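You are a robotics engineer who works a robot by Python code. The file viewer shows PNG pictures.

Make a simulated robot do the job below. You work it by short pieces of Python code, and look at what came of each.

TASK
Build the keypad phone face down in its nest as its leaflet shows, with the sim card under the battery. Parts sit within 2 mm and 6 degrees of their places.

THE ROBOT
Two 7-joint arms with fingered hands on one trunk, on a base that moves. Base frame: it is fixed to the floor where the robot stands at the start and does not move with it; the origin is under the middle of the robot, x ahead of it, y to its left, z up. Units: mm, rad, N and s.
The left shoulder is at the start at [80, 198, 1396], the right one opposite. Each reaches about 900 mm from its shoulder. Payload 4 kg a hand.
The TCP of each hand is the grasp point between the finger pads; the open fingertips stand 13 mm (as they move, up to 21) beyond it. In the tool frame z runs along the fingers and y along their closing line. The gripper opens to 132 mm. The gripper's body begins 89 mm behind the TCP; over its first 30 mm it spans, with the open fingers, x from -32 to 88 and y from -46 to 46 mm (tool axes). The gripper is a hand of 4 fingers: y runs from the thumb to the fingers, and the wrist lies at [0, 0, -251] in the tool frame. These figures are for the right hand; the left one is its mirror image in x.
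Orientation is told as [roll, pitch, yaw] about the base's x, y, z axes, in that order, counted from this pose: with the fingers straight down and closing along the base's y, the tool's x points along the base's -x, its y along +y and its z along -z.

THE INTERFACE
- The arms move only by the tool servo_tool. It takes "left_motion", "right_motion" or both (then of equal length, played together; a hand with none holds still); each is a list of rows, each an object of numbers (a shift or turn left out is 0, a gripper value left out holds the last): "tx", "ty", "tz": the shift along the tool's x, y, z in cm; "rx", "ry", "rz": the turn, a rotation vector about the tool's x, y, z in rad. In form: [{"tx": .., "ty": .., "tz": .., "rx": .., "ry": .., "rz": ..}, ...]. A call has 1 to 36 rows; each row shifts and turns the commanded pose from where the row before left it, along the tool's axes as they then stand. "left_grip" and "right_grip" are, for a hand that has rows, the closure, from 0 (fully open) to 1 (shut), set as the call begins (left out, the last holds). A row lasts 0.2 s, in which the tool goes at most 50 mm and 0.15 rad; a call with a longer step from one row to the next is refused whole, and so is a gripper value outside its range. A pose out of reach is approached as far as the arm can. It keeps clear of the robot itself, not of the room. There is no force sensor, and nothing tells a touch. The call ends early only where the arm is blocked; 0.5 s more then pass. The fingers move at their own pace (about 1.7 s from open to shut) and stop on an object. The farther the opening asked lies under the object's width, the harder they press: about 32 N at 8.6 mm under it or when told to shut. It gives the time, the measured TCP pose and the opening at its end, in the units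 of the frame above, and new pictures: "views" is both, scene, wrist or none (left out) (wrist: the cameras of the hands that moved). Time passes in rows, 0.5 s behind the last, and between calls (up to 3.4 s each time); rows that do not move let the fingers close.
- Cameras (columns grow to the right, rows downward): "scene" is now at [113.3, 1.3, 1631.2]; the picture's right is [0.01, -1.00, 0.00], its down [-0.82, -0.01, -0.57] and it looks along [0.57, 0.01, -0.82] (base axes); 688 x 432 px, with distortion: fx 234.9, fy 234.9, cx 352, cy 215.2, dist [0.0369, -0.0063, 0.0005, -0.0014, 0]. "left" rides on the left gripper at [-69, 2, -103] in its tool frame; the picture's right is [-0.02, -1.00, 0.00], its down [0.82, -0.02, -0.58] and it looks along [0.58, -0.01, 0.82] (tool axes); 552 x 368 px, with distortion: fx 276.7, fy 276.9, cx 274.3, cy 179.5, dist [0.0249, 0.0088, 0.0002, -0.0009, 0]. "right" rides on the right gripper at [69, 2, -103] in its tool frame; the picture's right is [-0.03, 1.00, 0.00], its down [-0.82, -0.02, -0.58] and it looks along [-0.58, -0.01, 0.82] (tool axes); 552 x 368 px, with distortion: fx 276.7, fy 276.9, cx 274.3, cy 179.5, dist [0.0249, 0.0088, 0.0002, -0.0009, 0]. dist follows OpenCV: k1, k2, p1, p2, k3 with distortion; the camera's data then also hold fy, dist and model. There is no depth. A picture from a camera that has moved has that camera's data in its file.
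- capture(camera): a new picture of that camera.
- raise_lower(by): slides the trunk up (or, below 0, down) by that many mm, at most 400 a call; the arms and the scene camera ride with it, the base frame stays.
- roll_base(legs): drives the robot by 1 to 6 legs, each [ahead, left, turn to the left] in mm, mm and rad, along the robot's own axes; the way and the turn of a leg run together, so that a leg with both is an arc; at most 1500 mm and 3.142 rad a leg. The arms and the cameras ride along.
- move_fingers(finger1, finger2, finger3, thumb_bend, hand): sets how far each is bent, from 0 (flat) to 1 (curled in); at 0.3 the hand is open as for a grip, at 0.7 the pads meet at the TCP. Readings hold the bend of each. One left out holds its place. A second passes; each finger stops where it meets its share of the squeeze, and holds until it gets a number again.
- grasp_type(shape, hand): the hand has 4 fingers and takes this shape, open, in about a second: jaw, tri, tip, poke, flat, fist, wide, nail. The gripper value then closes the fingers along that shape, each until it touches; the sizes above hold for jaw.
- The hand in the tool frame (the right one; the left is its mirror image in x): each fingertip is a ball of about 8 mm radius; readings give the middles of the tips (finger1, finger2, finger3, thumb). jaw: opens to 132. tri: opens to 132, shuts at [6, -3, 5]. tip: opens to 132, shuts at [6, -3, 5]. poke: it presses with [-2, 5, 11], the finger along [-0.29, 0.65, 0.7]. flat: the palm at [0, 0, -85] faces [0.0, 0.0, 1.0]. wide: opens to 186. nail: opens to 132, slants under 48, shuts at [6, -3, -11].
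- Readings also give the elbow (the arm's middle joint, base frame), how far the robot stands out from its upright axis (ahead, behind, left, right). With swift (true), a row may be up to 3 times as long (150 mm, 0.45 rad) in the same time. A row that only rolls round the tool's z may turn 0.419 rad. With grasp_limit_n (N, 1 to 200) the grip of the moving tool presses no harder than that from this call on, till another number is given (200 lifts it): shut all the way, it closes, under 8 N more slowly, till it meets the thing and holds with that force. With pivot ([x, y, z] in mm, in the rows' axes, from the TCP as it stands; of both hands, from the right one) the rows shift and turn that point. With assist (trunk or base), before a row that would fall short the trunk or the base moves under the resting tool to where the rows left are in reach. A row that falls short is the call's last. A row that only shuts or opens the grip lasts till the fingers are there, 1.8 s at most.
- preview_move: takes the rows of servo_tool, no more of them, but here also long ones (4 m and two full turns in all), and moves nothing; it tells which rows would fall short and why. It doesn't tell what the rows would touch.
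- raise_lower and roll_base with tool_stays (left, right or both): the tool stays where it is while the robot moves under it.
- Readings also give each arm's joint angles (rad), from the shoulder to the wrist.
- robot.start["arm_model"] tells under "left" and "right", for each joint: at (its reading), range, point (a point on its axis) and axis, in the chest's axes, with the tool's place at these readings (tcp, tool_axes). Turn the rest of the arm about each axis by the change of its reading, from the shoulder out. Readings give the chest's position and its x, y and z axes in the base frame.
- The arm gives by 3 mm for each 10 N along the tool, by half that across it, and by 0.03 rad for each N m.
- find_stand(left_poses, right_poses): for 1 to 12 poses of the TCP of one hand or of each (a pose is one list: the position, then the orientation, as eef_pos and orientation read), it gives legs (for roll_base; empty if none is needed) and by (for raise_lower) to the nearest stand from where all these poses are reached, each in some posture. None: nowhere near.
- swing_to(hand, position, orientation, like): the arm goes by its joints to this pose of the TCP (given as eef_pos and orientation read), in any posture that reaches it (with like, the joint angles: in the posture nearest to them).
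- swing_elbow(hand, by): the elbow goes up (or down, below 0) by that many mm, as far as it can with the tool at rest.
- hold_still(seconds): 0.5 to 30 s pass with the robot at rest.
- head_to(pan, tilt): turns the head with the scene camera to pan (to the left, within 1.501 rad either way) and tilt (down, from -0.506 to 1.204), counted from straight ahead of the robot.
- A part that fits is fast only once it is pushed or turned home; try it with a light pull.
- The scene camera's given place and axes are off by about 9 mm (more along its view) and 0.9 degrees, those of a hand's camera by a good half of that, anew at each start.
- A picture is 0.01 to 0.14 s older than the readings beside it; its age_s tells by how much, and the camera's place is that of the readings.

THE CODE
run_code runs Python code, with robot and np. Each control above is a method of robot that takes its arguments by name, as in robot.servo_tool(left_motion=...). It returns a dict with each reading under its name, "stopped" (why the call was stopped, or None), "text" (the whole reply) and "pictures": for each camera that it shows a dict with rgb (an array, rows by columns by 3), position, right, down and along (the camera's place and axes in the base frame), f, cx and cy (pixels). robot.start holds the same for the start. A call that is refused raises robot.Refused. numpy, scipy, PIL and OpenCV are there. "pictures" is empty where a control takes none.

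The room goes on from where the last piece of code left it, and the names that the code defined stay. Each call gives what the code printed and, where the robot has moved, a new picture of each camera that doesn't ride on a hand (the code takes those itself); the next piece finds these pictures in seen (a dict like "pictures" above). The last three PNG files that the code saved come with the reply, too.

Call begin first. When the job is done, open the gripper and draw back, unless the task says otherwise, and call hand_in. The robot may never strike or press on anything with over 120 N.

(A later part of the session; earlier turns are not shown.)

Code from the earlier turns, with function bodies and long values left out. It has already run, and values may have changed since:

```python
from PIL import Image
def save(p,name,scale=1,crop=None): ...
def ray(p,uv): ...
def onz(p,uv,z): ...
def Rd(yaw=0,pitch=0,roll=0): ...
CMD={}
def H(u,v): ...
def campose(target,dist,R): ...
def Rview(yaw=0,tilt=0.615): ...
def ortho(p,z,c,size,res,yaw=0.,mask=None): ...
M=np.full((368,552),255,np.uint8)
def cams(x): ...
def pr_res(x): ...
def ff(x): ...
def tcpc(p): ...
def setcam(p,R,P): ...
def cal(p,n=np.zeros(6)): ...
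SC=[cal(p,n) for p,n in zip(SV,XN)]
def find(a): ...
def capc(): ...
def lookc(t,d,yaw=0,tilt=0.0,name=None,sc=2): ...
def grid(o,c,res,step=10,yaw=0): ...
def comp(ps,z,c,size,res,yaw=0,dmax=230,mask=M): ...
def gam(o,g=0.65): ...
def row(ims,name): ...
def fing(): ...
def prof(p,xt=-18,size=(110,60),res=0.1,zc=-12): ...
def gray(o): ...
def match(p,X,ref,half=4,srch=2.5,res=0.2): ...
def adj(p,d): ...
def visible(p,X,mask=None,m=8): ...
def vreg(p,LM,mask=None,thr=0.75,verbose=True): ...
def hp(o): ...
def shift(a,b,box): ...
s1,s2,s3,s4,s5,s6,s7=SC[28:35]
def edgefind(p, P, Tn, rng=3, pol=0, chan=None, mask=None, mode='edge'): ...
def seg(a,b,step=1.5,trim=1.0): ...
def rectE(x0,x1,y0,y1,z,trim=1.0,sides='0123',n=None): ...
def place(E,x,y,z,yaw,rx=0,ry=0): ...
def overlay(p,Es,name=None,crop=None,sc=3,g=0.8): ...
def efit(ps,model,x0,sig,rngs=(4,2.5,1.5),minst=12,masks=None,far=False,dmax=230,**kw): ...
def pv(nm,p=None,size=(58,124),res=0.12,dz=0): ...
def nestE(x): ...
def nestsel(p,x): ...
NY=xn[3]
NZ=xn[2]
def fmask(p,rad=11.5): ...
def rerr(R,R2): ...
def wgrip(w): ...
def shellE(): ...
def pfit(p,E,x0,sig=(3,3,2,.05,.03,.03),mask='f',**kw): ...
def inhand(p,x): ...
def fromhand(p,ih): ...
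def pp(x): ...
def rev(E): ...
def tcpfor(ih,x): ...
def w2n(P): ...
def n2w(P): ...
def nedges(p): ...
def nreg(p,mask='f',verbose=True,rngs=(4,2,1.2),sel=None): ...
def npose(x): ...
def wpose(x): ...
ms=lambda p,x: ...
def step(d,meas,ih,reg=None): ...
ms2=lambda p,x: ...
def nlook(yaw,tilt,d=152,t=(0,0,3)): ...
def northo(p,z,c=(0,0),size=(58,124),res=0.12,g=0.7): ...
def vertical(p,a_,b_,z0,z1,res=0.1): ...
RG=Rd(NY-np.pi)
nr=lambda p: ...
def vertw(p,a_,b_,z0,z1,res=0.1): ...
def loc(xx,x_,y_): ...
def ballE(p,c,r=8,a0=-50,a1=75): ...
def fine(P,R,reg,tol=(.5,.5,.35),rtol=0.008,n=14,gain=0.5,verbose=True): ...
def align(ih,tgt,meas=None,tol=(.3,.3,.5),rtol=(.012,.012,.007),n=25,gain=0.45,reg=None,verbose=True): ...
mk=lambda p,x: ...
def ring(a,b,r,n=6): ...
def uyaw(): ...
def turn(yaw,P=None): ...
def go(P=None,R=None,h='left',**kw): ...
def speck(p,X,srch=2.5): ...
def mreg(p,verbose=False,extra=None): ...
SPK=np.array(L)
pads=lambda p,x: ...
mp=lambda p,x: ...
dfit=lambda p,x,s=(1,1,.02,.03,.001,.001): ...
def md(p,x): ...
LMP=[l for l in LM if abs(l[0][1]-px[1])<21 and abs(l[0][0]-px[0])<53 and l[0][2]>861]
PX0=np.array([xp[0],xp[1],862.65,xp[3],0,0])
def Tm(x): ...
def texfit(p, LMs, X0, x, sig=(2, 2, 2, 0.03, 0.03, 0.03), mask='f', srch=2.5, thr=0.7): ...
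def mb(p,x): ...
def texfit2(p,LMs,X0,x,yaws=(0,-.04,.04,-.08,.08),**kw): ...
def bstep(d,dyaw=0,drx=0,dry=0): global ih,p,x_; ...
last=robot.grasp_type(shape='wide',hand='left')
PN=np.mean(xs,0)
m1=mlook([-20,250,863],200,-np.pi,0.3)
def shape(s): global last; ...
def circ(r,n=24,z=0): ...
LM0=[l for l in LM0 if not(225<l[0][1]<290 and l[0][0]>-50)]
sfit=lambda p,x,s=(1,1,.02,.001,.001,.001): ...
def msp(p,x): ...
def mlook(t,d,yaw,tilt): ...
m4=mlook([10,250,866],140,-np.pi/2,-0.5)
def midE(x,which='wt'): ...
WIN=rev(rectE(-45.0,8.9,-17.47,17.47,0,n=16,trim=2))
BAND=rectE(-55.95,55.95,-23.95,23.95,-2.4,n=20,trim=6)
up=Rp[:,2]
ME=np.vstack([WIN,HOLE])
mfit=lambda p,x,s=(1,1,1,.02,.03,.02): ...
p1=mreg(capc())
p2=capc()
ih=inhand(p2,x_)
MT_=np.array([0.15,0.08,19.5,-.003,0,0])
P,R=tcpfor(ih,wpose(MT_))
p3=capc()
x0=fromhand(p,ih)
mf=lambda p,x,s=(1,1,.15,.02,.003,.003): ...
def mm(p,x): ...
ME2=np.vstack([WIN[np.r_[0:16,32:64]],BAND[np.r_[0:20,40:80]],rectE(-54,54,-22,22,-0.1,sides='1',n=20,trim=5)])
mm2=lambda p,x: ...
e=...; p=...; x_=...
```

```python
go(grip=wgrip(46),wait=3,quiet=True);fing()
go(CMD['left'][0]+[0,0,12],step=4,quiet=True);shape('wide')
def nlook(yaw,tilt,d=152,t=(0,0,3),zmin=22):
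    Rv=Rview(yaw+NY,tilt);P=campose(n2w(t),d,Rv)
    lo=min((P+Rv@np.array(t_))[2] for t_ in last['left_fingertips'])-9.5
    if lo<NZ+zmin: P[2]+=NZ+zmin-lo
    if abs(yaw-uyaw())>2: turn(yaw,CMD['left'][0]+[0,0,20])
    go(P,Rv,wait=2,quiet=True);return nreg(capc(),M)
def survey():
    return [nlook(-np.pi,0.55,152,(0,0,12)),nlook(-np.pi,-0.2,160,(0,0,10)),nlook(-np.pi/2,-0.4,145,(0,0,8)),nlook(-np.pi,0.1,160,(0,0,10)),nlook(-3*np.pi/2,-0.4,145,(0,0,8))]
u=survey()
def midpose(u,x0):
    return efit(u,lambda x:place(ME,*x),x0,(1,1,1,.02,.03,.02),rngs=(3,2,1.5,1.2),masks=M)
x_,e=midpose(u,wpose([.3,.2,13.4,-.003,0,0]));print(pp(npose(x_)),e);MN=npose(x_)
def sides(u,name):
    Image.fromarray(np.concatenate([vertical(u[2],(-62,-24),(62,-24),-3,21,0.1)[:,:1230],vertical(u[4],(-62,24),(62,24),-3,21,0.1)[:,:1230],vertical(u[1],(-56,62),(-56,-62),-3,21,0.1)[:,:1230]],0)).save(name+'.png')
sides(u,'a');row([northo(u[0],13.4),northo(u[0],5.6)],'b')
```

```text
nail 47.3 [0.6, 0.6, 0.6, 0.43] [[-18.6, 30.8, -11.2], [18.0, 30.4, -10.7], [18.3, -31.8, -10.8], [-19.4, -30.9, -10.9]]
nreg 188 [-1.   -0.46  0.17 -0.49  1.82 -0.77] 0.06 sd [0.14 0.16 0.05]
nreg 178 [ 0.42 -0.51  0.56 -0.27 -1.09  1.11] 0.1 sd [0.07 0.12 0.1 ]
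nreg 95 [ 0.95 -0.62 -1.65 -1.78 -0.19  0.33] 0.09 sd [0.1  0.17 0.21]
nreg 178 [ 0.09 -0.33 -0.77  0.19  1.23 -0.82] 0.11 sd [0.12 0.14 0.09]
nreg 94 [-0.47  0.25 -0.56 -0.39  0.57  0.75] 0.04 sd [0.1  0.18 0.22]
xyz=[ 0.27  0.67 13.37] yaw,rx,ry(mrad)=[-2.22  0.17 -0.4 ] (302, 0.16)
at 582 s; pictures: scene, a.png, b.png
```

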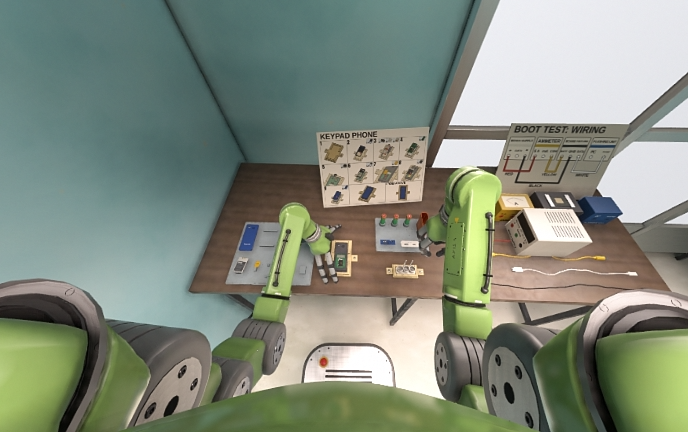

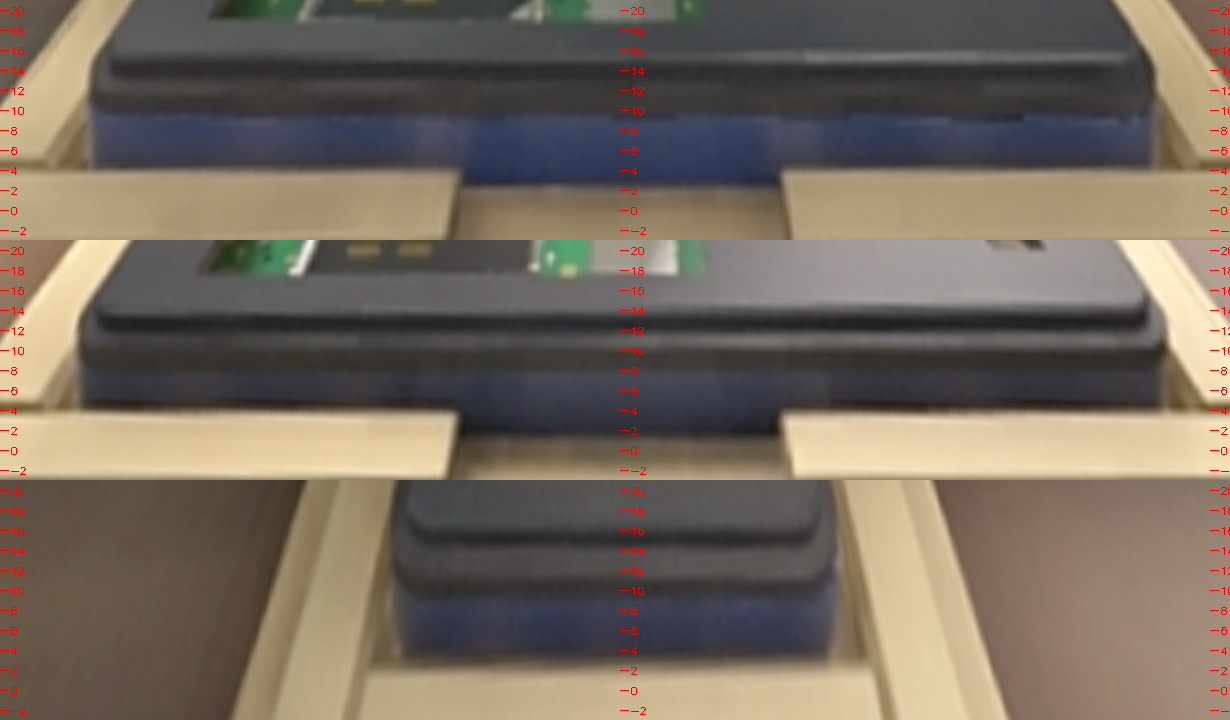

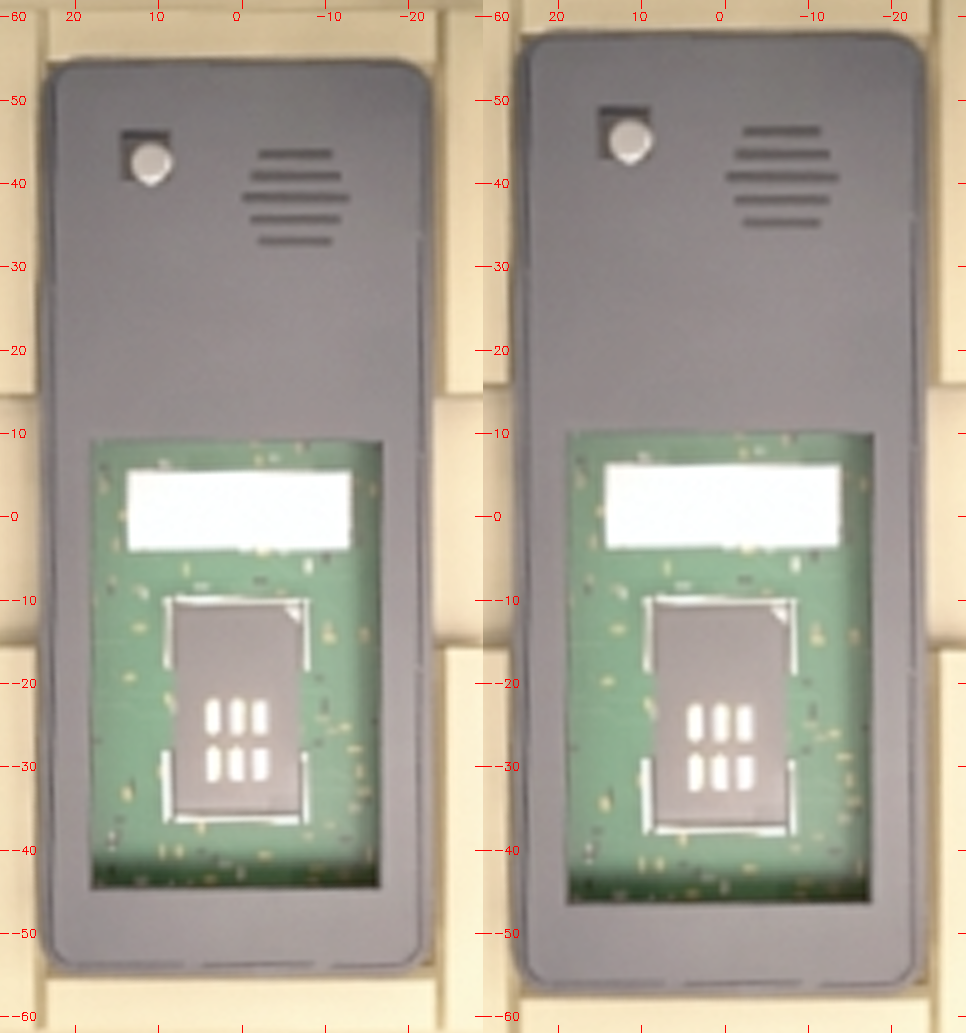

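```python
turn(-np.pi+NY,CMD['left'][0]+[0,0,30]);go(n2w([0,0,52]),quiet=True);shape('nail');go(grip=wgrip(27),wait=8,quiet=True);fing()
def press(cx,cy,ztop,depth,meas=None,R=None):
    R=RG if R is None else R
    Pc=n2w([cx,cy,ztop])-R@np.array([-0.9,-0.35,-3.7])
    go(Pc+[0,0,10],R,step=10,wait=2,quiet=True);p=fine(Pc+[0,0,4],R,nr,tol=(.9,.7,.8),rtol=.009,n=6,verbose=False)
    off=CMD['left'][0][2]-p['T'][0][2];z0=Pc[2]+off
    for d in [0]+list(np.linspace(0,depth,5)[1:]):
        go(np.r_[CMD['left'][0][:2],z0-d],step=2,wait=2,quiet=True);p=nr(capc())
        print('cmd %.1f'%d,'tcp',w2n(p['T'][0]),'contact z %.1f'%(Pc[2]-NZ),meas(p) if meas else '',last['left_width'],np.array(last['left_fingertips'])[:,2])
    go(CMD['left'][0]+[0,0,depth+10],step=4,wait=1,quiet=True);return p
mq=lambda p:pp(npose(mf(p,wpose(MN),(1,1,.6,.02,.01,.01))[0]))
p=press(0.3,0.6,13.4,8,mq)
overlay(p,[],'a',(130,0,420,290),3.5)
```

```text
nail 28.8 [0.67, 0.67, 0.67, 0.52] [[-18.6, 22.1, -11.2], [18.2, 21.8, -11.7], [18.1, -22.5, -11.3], [-18.0, -21.9, -11.5]]
cmd 0.0 tcp [1.54 0.2  9.87] contact z 9.7 xyz=[ 0.53  0.54 13.47] yaw,rx,ry(mrad)=[-2.74 -8.08  9.25] 28.8 [-11.2 -11.7 -11.3 -11.5]
cmd 2.0 tcp [1.97 0.35 9.65] contact z 9.7 xyz=[ 0.17  0.52 13.63] yaw,rx,ry(mrad)=[-2.17 -5.63  5.47] 27.3 [-10.7 -11.2 -10.7 -11.3]
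cmd 4.0 tcp [ 1.71 -0.2   9.82] contact z 9.7 xyz=[ 0.36  0.39 13.46] yaw,rx,ry(mrad)=[-2.27 -4.62  7.98] 26.4 [-10.7 -11.2 -10.7 -11.3]
cmd 6.0 tcp [ 1.73 -0.1   9.43] contact z 9.7 xyz=[ 0.3   0.39 13.6 ] yaw,rx,ry(mrad)=[-3.12 -7.56  9.64] 26.9 [-10.7 -11.2 -10.7 -11.9]
cmd 8.0 tcp [ 2.18 -0.23  9.18] contact z 9.7 xyz=[ 0.33  0.44 13.51] yaw,rx,ry(mrad)=[-1.75 -8.78 10.2 ] 27.9 [-10.7 -11.1 -10.7 -11. ]
at 601 s; pictures: scene, a.png
```

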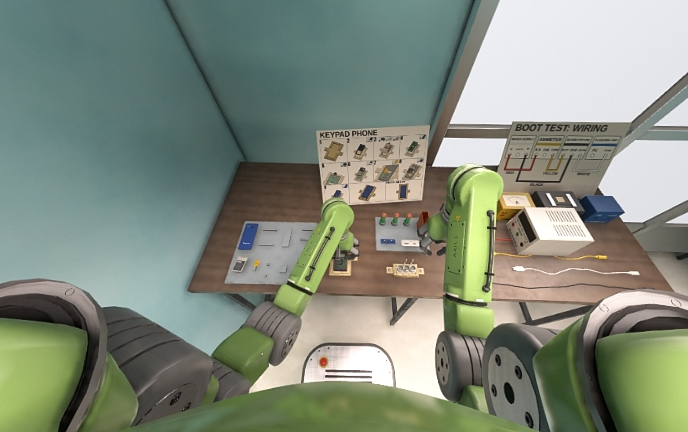

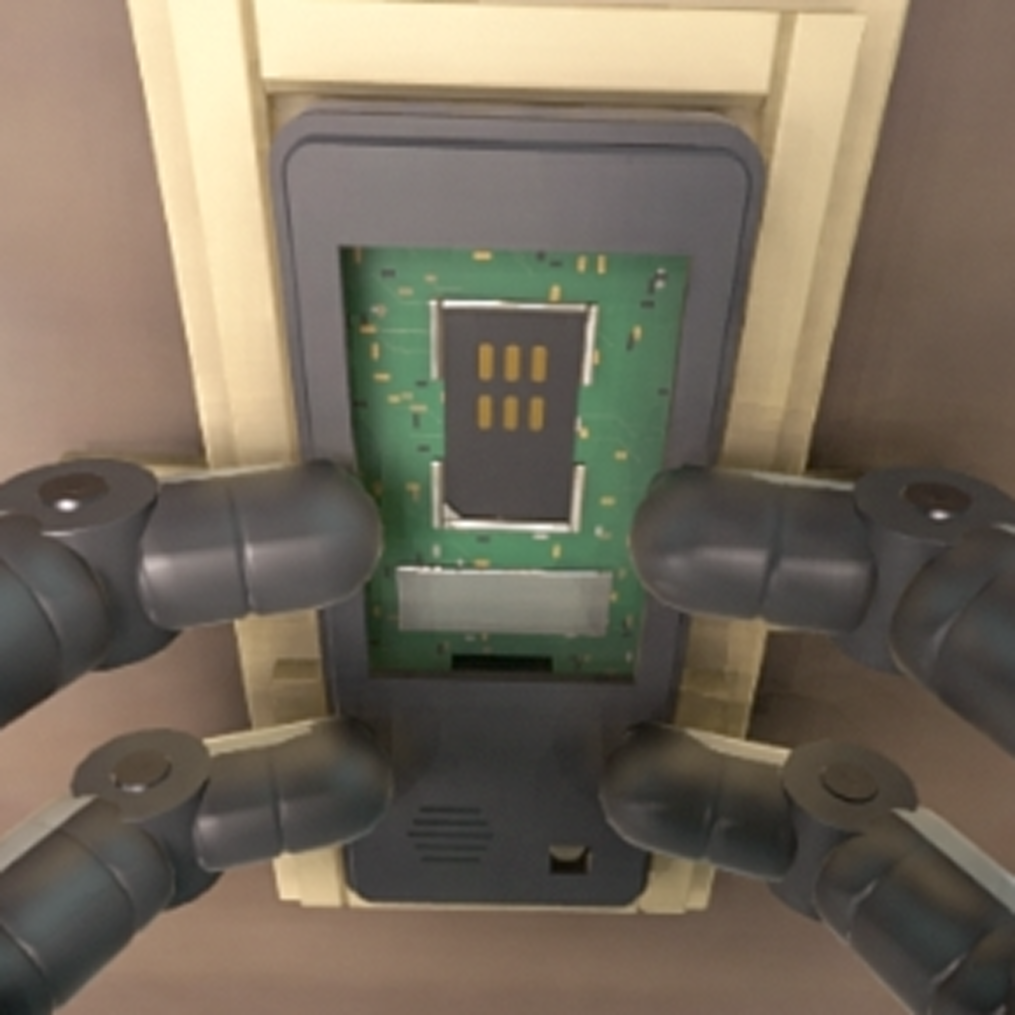

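```python
LMW=[l for l in LMP if -42<l[0][0]-PX0[0]<6 and abs(l[0][1]-PX0[1])<14];print(len(LMW))
def state(p):
    y,e=mf(p,wpose(MN),(1,1,2,.02,.02,.02));z,e2=texfit(p,LMW,PX0,wpose(PN+[0,.9,0,0,0,0]),sig=(1,1,2,.01,.01,.01))
    print('tcp',w2n(p['T'][0]),'\n   frame',pp(npose(y)),e,'\n   pcb',pp(npose(z)),e2,last['left_width']);return y,z
go(grip=wgrip(46),wait=5,quiet=True)
Pg=n2w([0.3,0.5,13.45-3.75])-RG@np.array([-0.9,-0.35,-3.4])
p=fine(Pg+[0,0,6],RG,nr,tol=(.9,.6,.8),rtol=.009,n=8,verbose=False)
p=fine(Pg,RG,nr,tol=(.9,.5,.35),rtol=.009,n=16,verbose=False);state(p)
go(grip=1,lim=5,wait=5,quiet=True);fing();p=nr(capc());state(p);z0=p['T'][0][2]
for i in range(4):
    go(CMD['left'][0]+[0,0,0.8],wait=1,quiet=True);p=nr(capc());y,z=state(p)
    if p['T'][0][2]-z0>1.3: break
overlay(p,[],'a',(130,0,420,290),3.5)
```

```text
16
tcp [0.54 0.26 6.65] 
   frame xyz=[ 0.38  0.37 13.43] yaw,rx,ry(mrad)=[-1.75  0.34  9.11] (102, 0.15) 
   pcb xyz=[0.58 0.26 4.87] yaw,rx,ry(mrad)=[-7.06  1.12  4.  ] (15, 0.31) 47.2
nail 39.9 [0.62, 0.62, 0.62, 0.46] [[-18.4, 27.5, -10.5], [17.7, 28.3, -10.7], [17.6, -27.0, -10.4], [-19.3, -29.0, -10.7]]
tcp [0.67 0.25 7.06] 
   frame xyz=[ 0.32  0.49 13.49] yaw,rx,ry(mrad)=[ 0.38  0.93 10.71] (93, 0.16) 
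   pcb xyz=[0.52 0.34 4.92] yaw,rx,ry(mrad)=[-4.56  0.99  5.28] (15, 0.19) 39.9
tcp [0.68 0.25 7.06] 
   frame xyz=[ 0.34  0.49 13.48] yaw,rx,ry(mrad)=[ 0.36  0.95 10.58] (94, 0.15) 
   pcb xyz=[0.52 0.34 4.93] yaw,rx,ry(mrad)=[-4.52  0.87  5.14] (15, 0.19) 39.9
tcp [0.67 0.4  8.39] 
   frame xyz=[ 0.43  0.6  14.58] yaw,rx,ry(mrad)=[ 0.49 -3.45  1.28] (92, 0.08) 
   pcb xyz=[0.51 0.46 6.25] yaw,rx,ry(mrad)=[-4.95 -0.46  3.06] (15, 0.16) 39.9
at 610 s; pictures: scene, a.png
```

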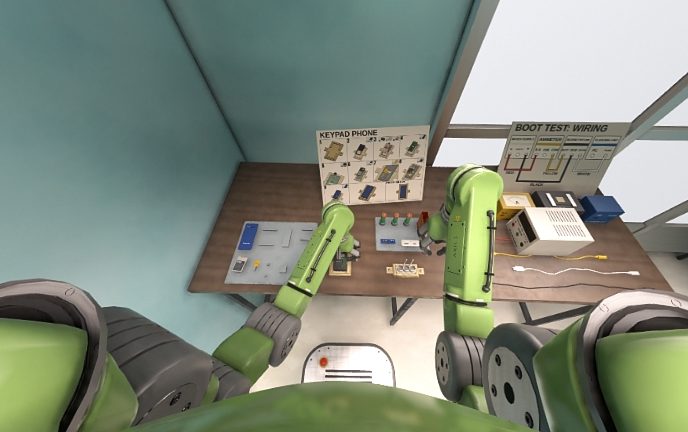

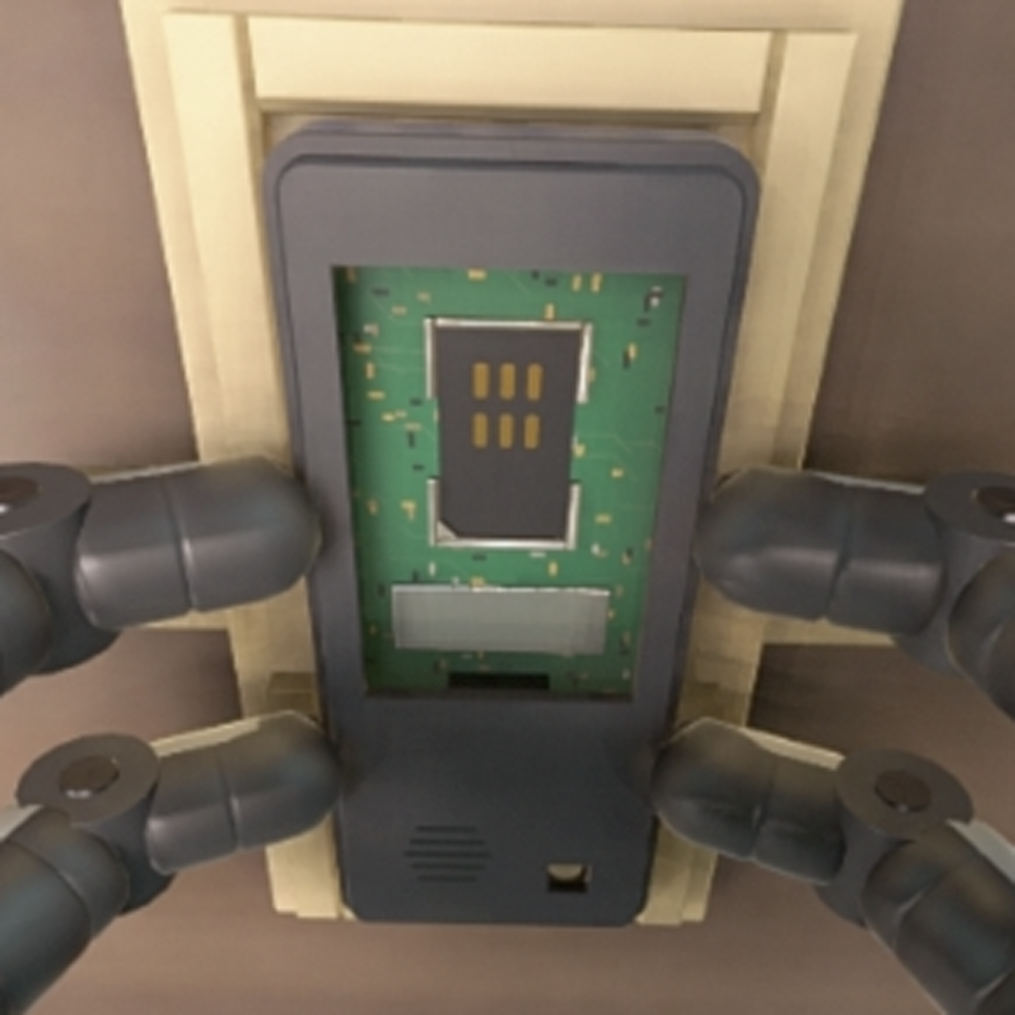

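```python
for i in range(4):
    go(CMD['left'][0]-[0,0,0.8],wait=1,quiet=True);p=nr(capc())
    if p['T'][0][2]<z0+0.1: break
go(grip=wgrip(46),wait=3,quiet=True);p=nr(capc());state(p)
go(CMD['left'][0]+[0,0,12],step=4,quiet=True);shape('wide')
go([-80,200,930],quiet=True)
b1=mlook([-95,295,863],150,-np.pi,0.5);b2=mlook([-95,290,863],155,-np.pi,0.0)
o_,d_=ray(m4,H(480,478));print('wall',onz(m4,H(480,478),851.5),onz(m4,H(850,484),851.5))
SIME=np.vstack([rectE(-12.5,12.5,-7.5,7.5,0,sides='23',n=10),rectE(-12.5,9.5,-7.5,7.5,0,sides='0',n=9),rectE(-12.5,12.5,-4.5,7.5,0,sides='1',n=7)])
YK=dict(chan=(.5,.5,-1),pol=-1,minst=15)
SIMX,e=efit([b1,b2,m1,s2,s3,s6,SC[8],SC[12],SC[17]],lambda x:place(SIME*[x[6],x[7],1,1,1,1],*x[:6]),[-94.3,274.3,859.2,-.03,0,0.3,1,1],(2,2,2,.05,.1,.1,.03,.03),masks=M,rngs=(5,3,2,1.5),**YK);print(pp(SIMX),SIMX[6:]*[25,15],e)
LAB=rectE(-25.0,10.6,-14.85,14.85,0,n=12,trim=2)
BX,e=efit([b1,b2,s7,SC[3],SC[17]],lambda x:place(rectE(-x[4]/2,x[4]/2,-x[5]/2,x[5]/2,0,n=12,trim=2),*x[:4]),[-106.5,328.3,868,-.16,35.6,29.7],(2,2,1,.05,1,1),masks=M,pol=1,rngs=(3,2,1.5));print(BX,BX[3],e)
row([grid(gam(ortho(q,868,BX,(50,76),0.1,BX[3])),BX,0.1,yaw=1) for q in (b1,s7)],'a')
overlay(b2,[place(SIME,*SIMX[:6])],'b',(160,100,400,260),4)
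```

```text
tcp [0.36 1.11 5.65] 
   frame xyz=[ 0.09  0.61 13.55] yaw,rx,ry(mrad)=[ 0.09 -4.54  8.51] (109, 0.08) 
   pcb xyz=[0.3  0.42 5.08] yaw,rx,ry(mrad)=[-4.2  -0.48  0.93] (15, 0.22) 47.5
mreg 29 28 [ 0.21 -0.72 -0.63  0.16 -0.09  0.23] 0.13
mreg 25 25 [ 0.83 -0.11  0.71  0.66 -0.54 -0.65] 0.1
wall [ 50.81 476.57 851.5 ] [-185.91  475.43  851.5 ]
xyz=[-94.33 273.89 858.99] yaw,rx,ry(mrad)=[ -5.99   8.41 287.33] [24.93 15.  ] (324, 0.08)
[-106.64  328.37  868.08   -0.16   35.81   29.84] -0.1609042833447651 (227, 0.06)
at 621 s; pictures: scene, a.png, b.png
```

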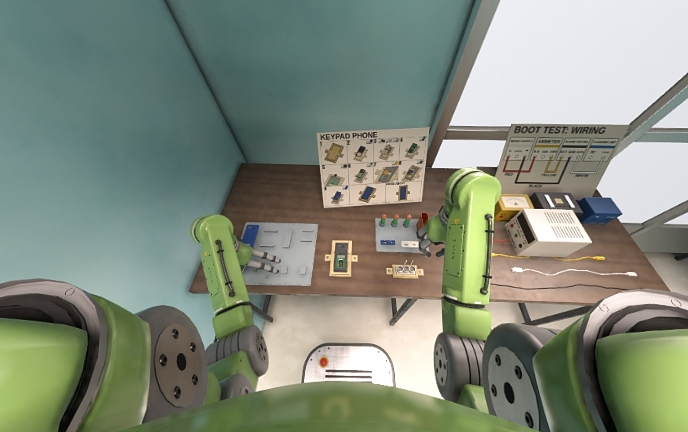

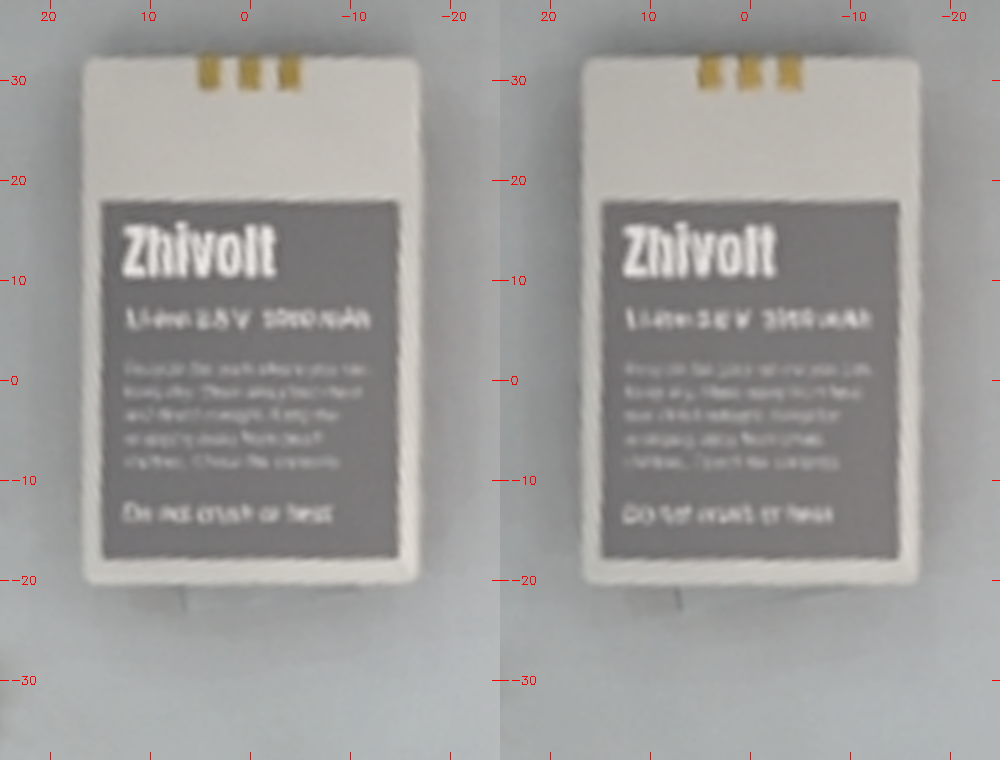

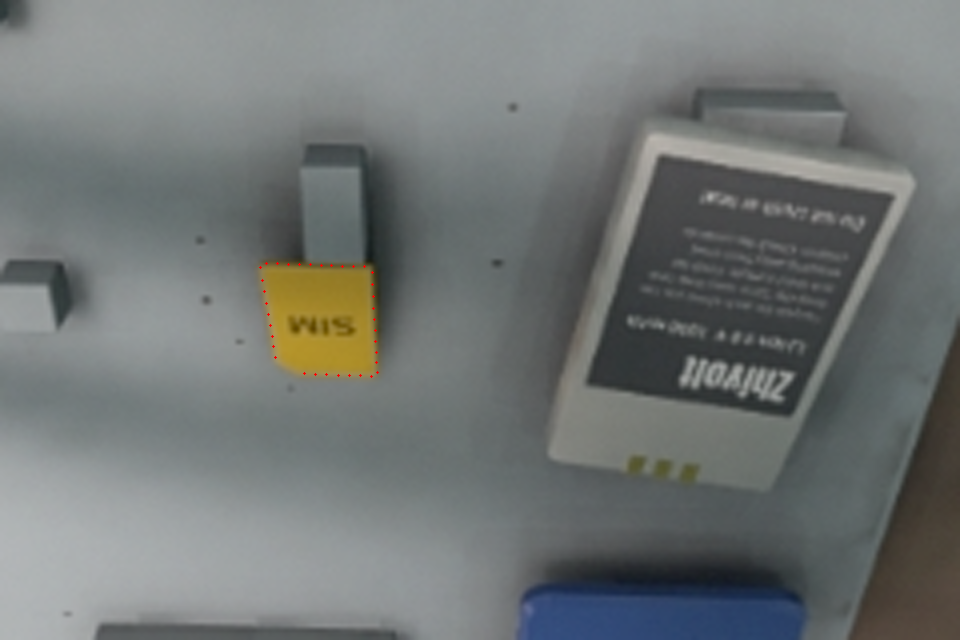

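```python
print([onz(m1,H(*uv),861.7) for uv in((322,340),(388,339),(397,522),(335,521))])
BAT0=np.array([*loc(BX,5.9,0),868.05,BX[3],0,0]);LAB=rectE(-23.8,12.0,-14.92,14.92,0,n=14,trim=2)
bfit=lambda p,x,s=(1,1,1,.02,.03,.03):pfit(p,LAB,x,sig=s,pol=1,rngs=(3,2,1.2),minst=10)
LMB=[l for l in LM0 if l[0][0]<-60 and l[0][1]>300];LM0=[l for l in LM0 if not any(l is k for k in LMB)]
go(np.r_[-95,310,915],Rd(-np.pi+BAT0[3]),quiet=True);shape('nail');go(grip=wgrip(33),wait=8,quiet=True);fing()
Rg=Rd(-np.pi+BAT0[3]);Pg=BAT0[:3]-[0,0,1.7]-Rg@np.array([-0.9,-0.35,-3.65])
go(Pg+[0,0,20],Rg,step=10,wait=2)
p=fine(Pg+[0,0,6],Rg,mreg,tol=(.8,.8,1));mreg(capc(),True);x_,e=bfit(p,BAT0);print(pp(x_),e,pp(BAT0))
overlay(p,[place(LAB,*BAT0),SPK],'a',None,2)
```

```text
[array([-27.7 , 174.53, 861.7 ]), array([-28.66, 197.98, 861.7 ]), array([ 46.87, 196.88, 861.7 ]), array([ 46.87, 172.45, 861.7 ])]
nail 32.4 [0.65, 0.65, 0.65, 0.49] [[-18.2, 23.3, -11.3], [17.7, 24.1, -10.5], [18.1, -24.1, -11.6], [-18.9, -24.8, -10.4]]
left P=[-96.92 331.42 879.7 ] rpy=[0.006, -0.002, 2.983] w=32.4 err=[ 3.07  4.49 -3.  ] rerr=[-0.006, 0.003, 0.002] q=[0.525, -0.173, 0.635, 1.314, 0.801, -2.231, -1.466] stop=None
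  fine 0 [ -2.32  -3.11 -11.43] [ 7.9  -3.39  0.48]
  fine 1 [0.8  1.92 1.28] [ 7.14 -3.32  0.1 ]
  fine 2 [0.88 0.68 1.05] [ 7.62 -1.99 -0.73]
  fine 3 [ 1.11 -0.78  0.77] [-2.61 -3.24 -0.69]
  fine 4 [ 0.2   0.36 -0.4 ] [-0.79 -3.46 -0.1 ]
mreg 11 10 [-0.52  0.08 -0.49  0.6  -0.08 -0.14] 0.2
xyz=[-100.82  327.47  868.1 ] yaw,rx,ry(mrad)=[-161.46   -1.73    0.1 ] (56, 0.05) xyz=[-100.82  327.42  868.05] yaw,rx,ry(mrad)=[-160.9    0.     0. ]
at 631 s; pictures: scene, a.png
```

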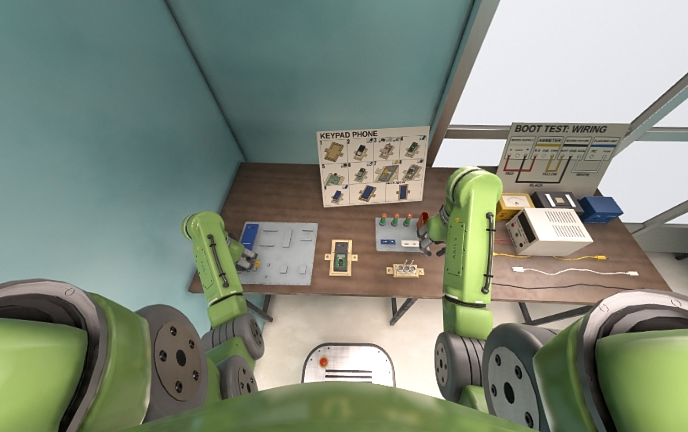

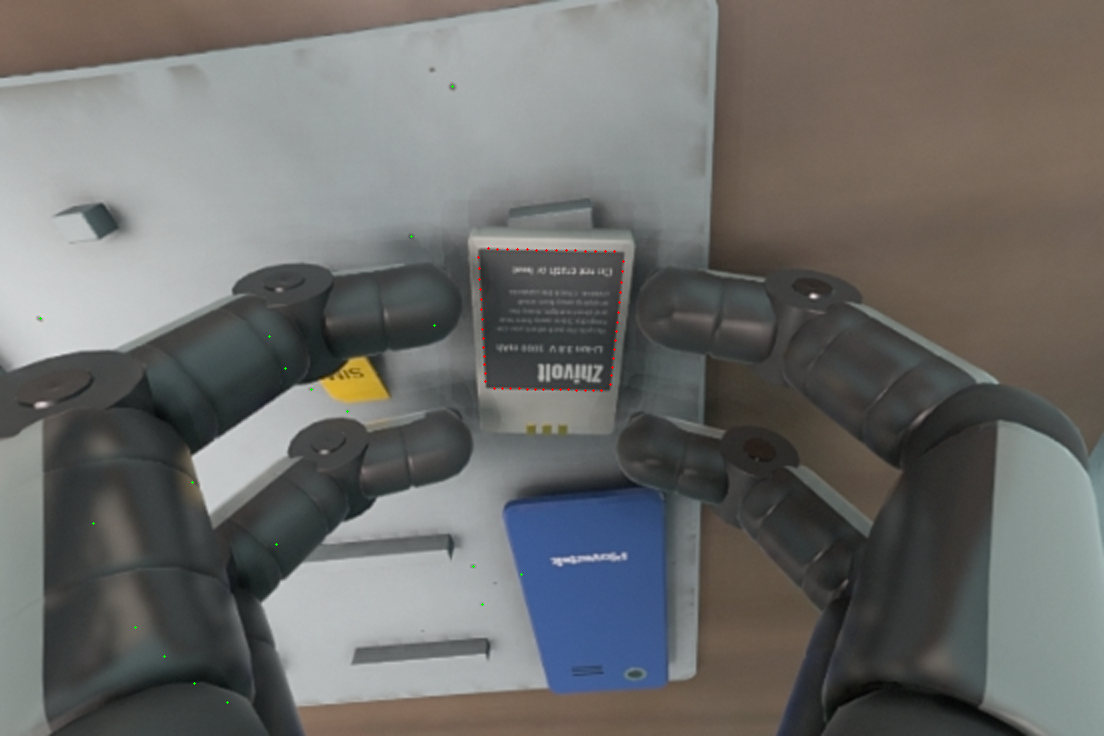

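```python
p0=fine(Pg,Rg,mreg,tol=(.9,.6,.35),rtol=0.009,n=16,verbose=False);x0,e=bfit(p0,BAT0);ih0=inhand(p0,x0);print(ih0[0],e)
go(grip=1,lim=5,wait=6,quiet=True);fing()
go(CMD['left'][0]+[0,0,4],step=4,wait=1,quiet=True)
p1=capc();x_,e=bfit(p1,fromhand(p1,ih0));ih=inhand(p1,x_);print(ih[0],e,pp(x_))
assert e[0]>40 and abs(ih[0]-ih0[0]).max()<1.5
go(CMD['left'][0]+[0,0,18],step=6,wait=1,quiet=True)
p2=capc();x_,e=bfit(p2,fromhand(p2,ih));ih=inhand(p2,x_);print(ih[0],e);assert e[0]>40
P,R=tcpfor(ih,[9,185,868.4,0,0,0])
go(P+[0,0,20],R,step=20,rstep=0.03,quiet=True);go(P+[0,0,4],R,step=5,wait=2,quiet=True)
p=fine(P,R,mreg,tol=(2,2,.45),rtol=.012,n=10)
go(grip=wgrip(33),wait=3,quiet=True);go(CMD['left'][0]+[0,0,12],step=4,wait=1,quiet=True)
p=mreg(capc(),True);BAT1,e=bfit(p,[*fromhand(p,ih)[:2],868.1,0,0,0]);print(pp(BAT1),e)
overlay(p,[place(LAB,*BAT1),SPK],'a',None,2)
```

```text
[-1.2  -0.07 -5.56] (53, 0.04)
nail 27.8 [0.67, 0.67, 0.67, 0.51] [[-17.6, 21.7, -11.5], [18.0, 22.7, -11.0], [17.7, -21.8, -10.8], [-18.7, -21.4, -11.6]]
[-1.18 -0.3  -5.34] (44, 0.04) xyz=[-99.69 328.17 872.12] yaw,rx,ry(mrad)=[-163.15    9.74   15.14]
[-1.18 -0.34 -5.34] (44, 0.04)
  fine 0 [-0.34 -2.29 -1.68] [ 5.17 -5.96 -4.15]
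  fine 1 [-0.51 -0.06 -0.65] [ 4.5  -5.36 -3.92]
  fine 2 [-0.51  0.09 -0.01] [ 4.8  -4.88 -4.04]
mreg 6 6 [-0.15  0.26 -0.24  0.56  0.01 -0.49] 0.09
xyz=[  9.44 185.06 868.2 ] yaw,rx,ry(mrad)=[ 0.29 -0.13 -0.54] (56, 0.04)
at 645 s; pictures: scene, a.png
```

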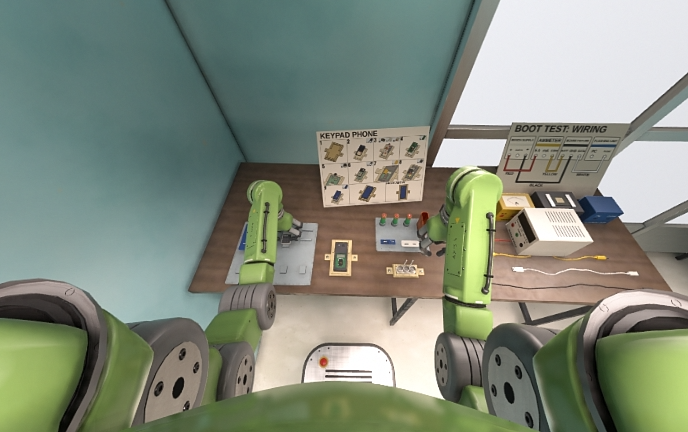

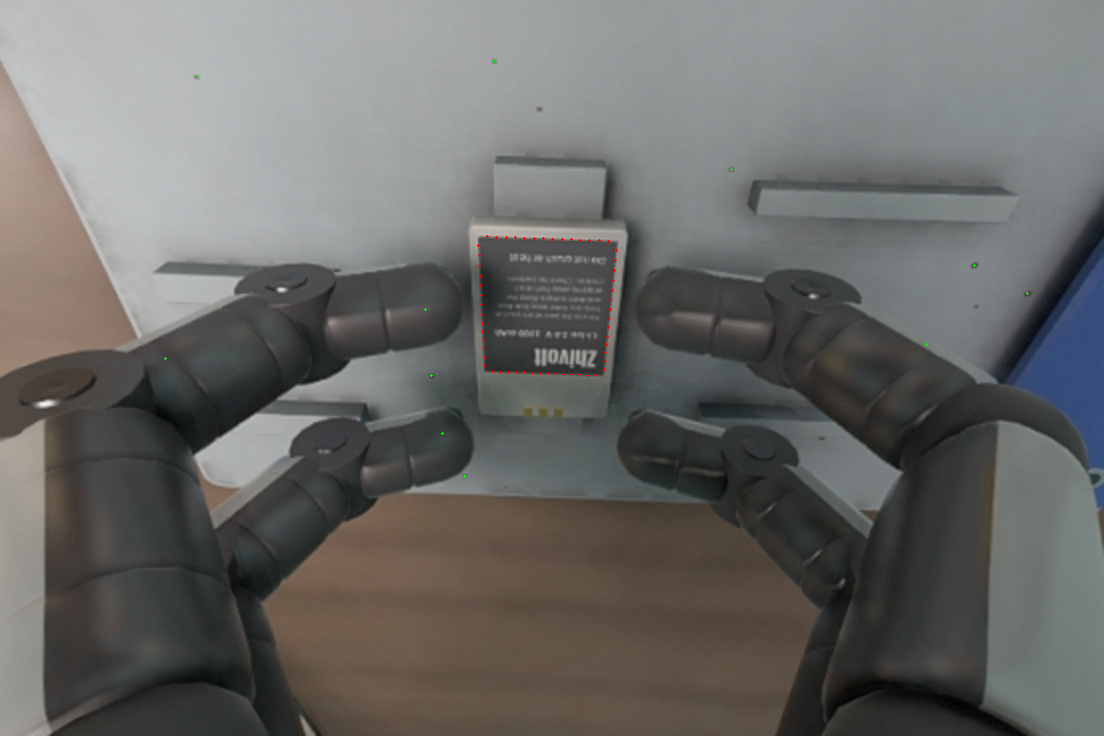

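```python
go(CMD['left'][0]+[0,0,30],quiet=True);shape('wide');go(n2w([-20,0,70]),quiet=True)
r1=nlook(-np.pi,0.6,152,(-24,0,8));r2=nlook(-np.pi,0.1,152,(-24,0,8));r3=nlook(-np.pi/2,0.2,152,(-24,0,8));r4=nlook(0,0.0,160,(0,0,8));r5=nlook(0,0.5,152,(-20,0,8))
RV=[r1,r2,r3,r4,r5]
x_,e=midpose(RV,wpose(MN));MN=npose(x_);print(pp(MN),e)
# holder: outer edge of bright walls, contacts
def holdE(x): 
    L,W=x[4]/2,x[5]/2
    return place(np.vstack([rectE(-L,L,-W,W,0,sides='13',n=8,trim=2),rectE(-L,-5.5,-W,W,0,sides='02',n=5,trim=1),rectE(5.5,L,-W,W,0,sides='02',n=5,trim=1)]),*n2w(x[:3]),x[3]+NY)
HO,e=efit(RV,holdE,[-23.6,0.4,7.2,-.003,28,18.2],[1,1,1,.01,1,1],chan=(1,0,0),pol=-1,far=True,rngs=(2.5,1.5));print(HO,HO[3],e)
def conE(x): return place(np.vstack([rectE(a_-2.1,a_+2.1,b_-.85,b_+.85,0,n=2,trim=.5) for a_ in(-3,3) for b_ in(-3,0,3)]),*n2w(x[:3]),x[3]+NY)
CO,e=efit(RV,conE,[-27.6,0.4,6.3,-.003],[1,1,1,.01],chan=(1,0,-1),pol=-1,rngs=(1.5,1.2),minst=6);print(CO,e)
row([northo(q,7.0,(-24,0),(26,40),0.072,0.9) for q in(r1,r2,r3,r5)],'a')
```

```text
nreg 168 [ 0.2  -0.27 -0.48 -0.21  2.43 -0.46] 0.1 sd [0.15 0.15 0.06]
nreg 178 [-0.3  -0.95  0.03  0.65  0.24 -0.32] 0.09 sd [0.1  0.14 0.1 ]
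nreg 142 [ 0.22 -0.15  0.38 -0.17  0.5   1.88] 0.06 sd [0.15 0.11 0.08]
nreg 178 [-0.79 -1.08 -1.23  0.1  -0.67  0.93] 0.07 sd [0.09 0.13 0.1 ]
nreg 188 [ 1.25 -0.38 -0.34 -0.47 -0.57 -1.17] 0.08 sd [0.14 0.15 0.04]
xyz=[-0.03  0.62 13.54] yaw,rx,ry(mrad)=[ 1.43 -2.95 -0.49] (289, 0.15)
[-23.98   0.51   6.61  -0.    28.64  18.67] -0.001177575242298305 (145, 0.1)
[-27.87   0.58   5.78  -0.  ] (203, 0.21)
at 659 s; pictures: scene, a.png
```

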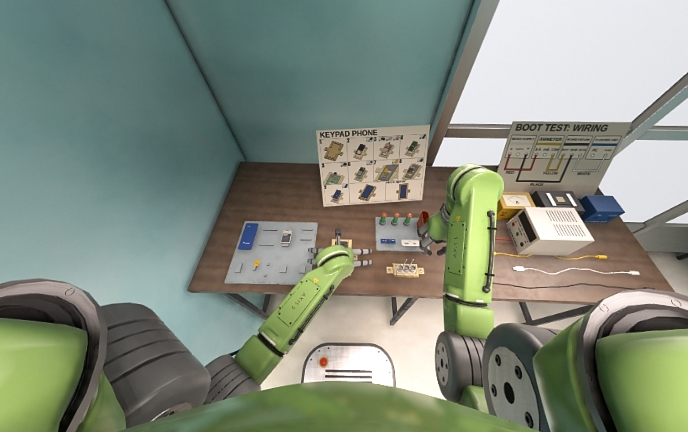

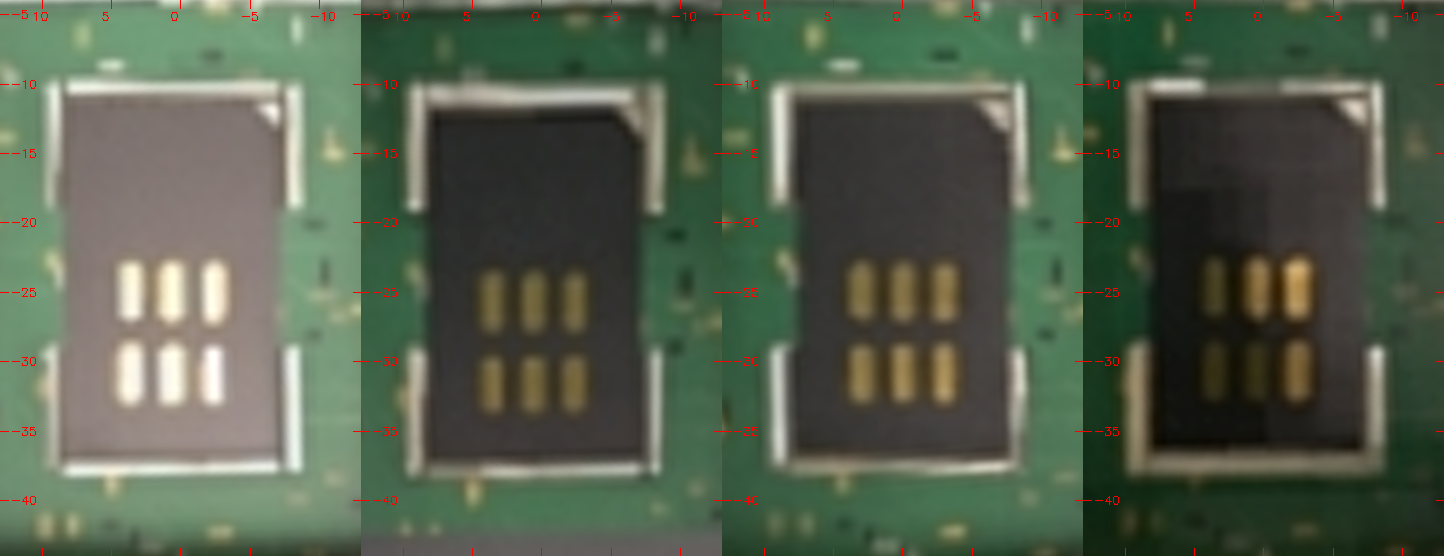

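```python
import inspect
print(CMD['left'], uyaw())
print(YK, SIMX)
p=capc()
save(gam(p['rgb']),'a.png') if False else None
print(p.keys())
```

```text
(array([-76.48, -24.51, 894.6 ]), array([[-0.88,  0.01,  0.48],
       [ 0.01,  1.  , -0.  ],
       [-0.48,  0.  , -0.88]])) -0.005821491525088057
{'chan': (0.5, 0.5, -1), 'pol': -1, 'minst': 15} [-94.33 273.89 858.99  -0.01   0.01   0.29   1.     1.  ]
dict_keys(['position', 'right', 'down', 'along', 'f', 'cx', 'cy', 'fy', 'dist', 'model', 'age_s', 'rgb', 'tcp', 'cmd', 'tips', 'T'])
at 659 s; pictures: none, as the robot has not moved
```

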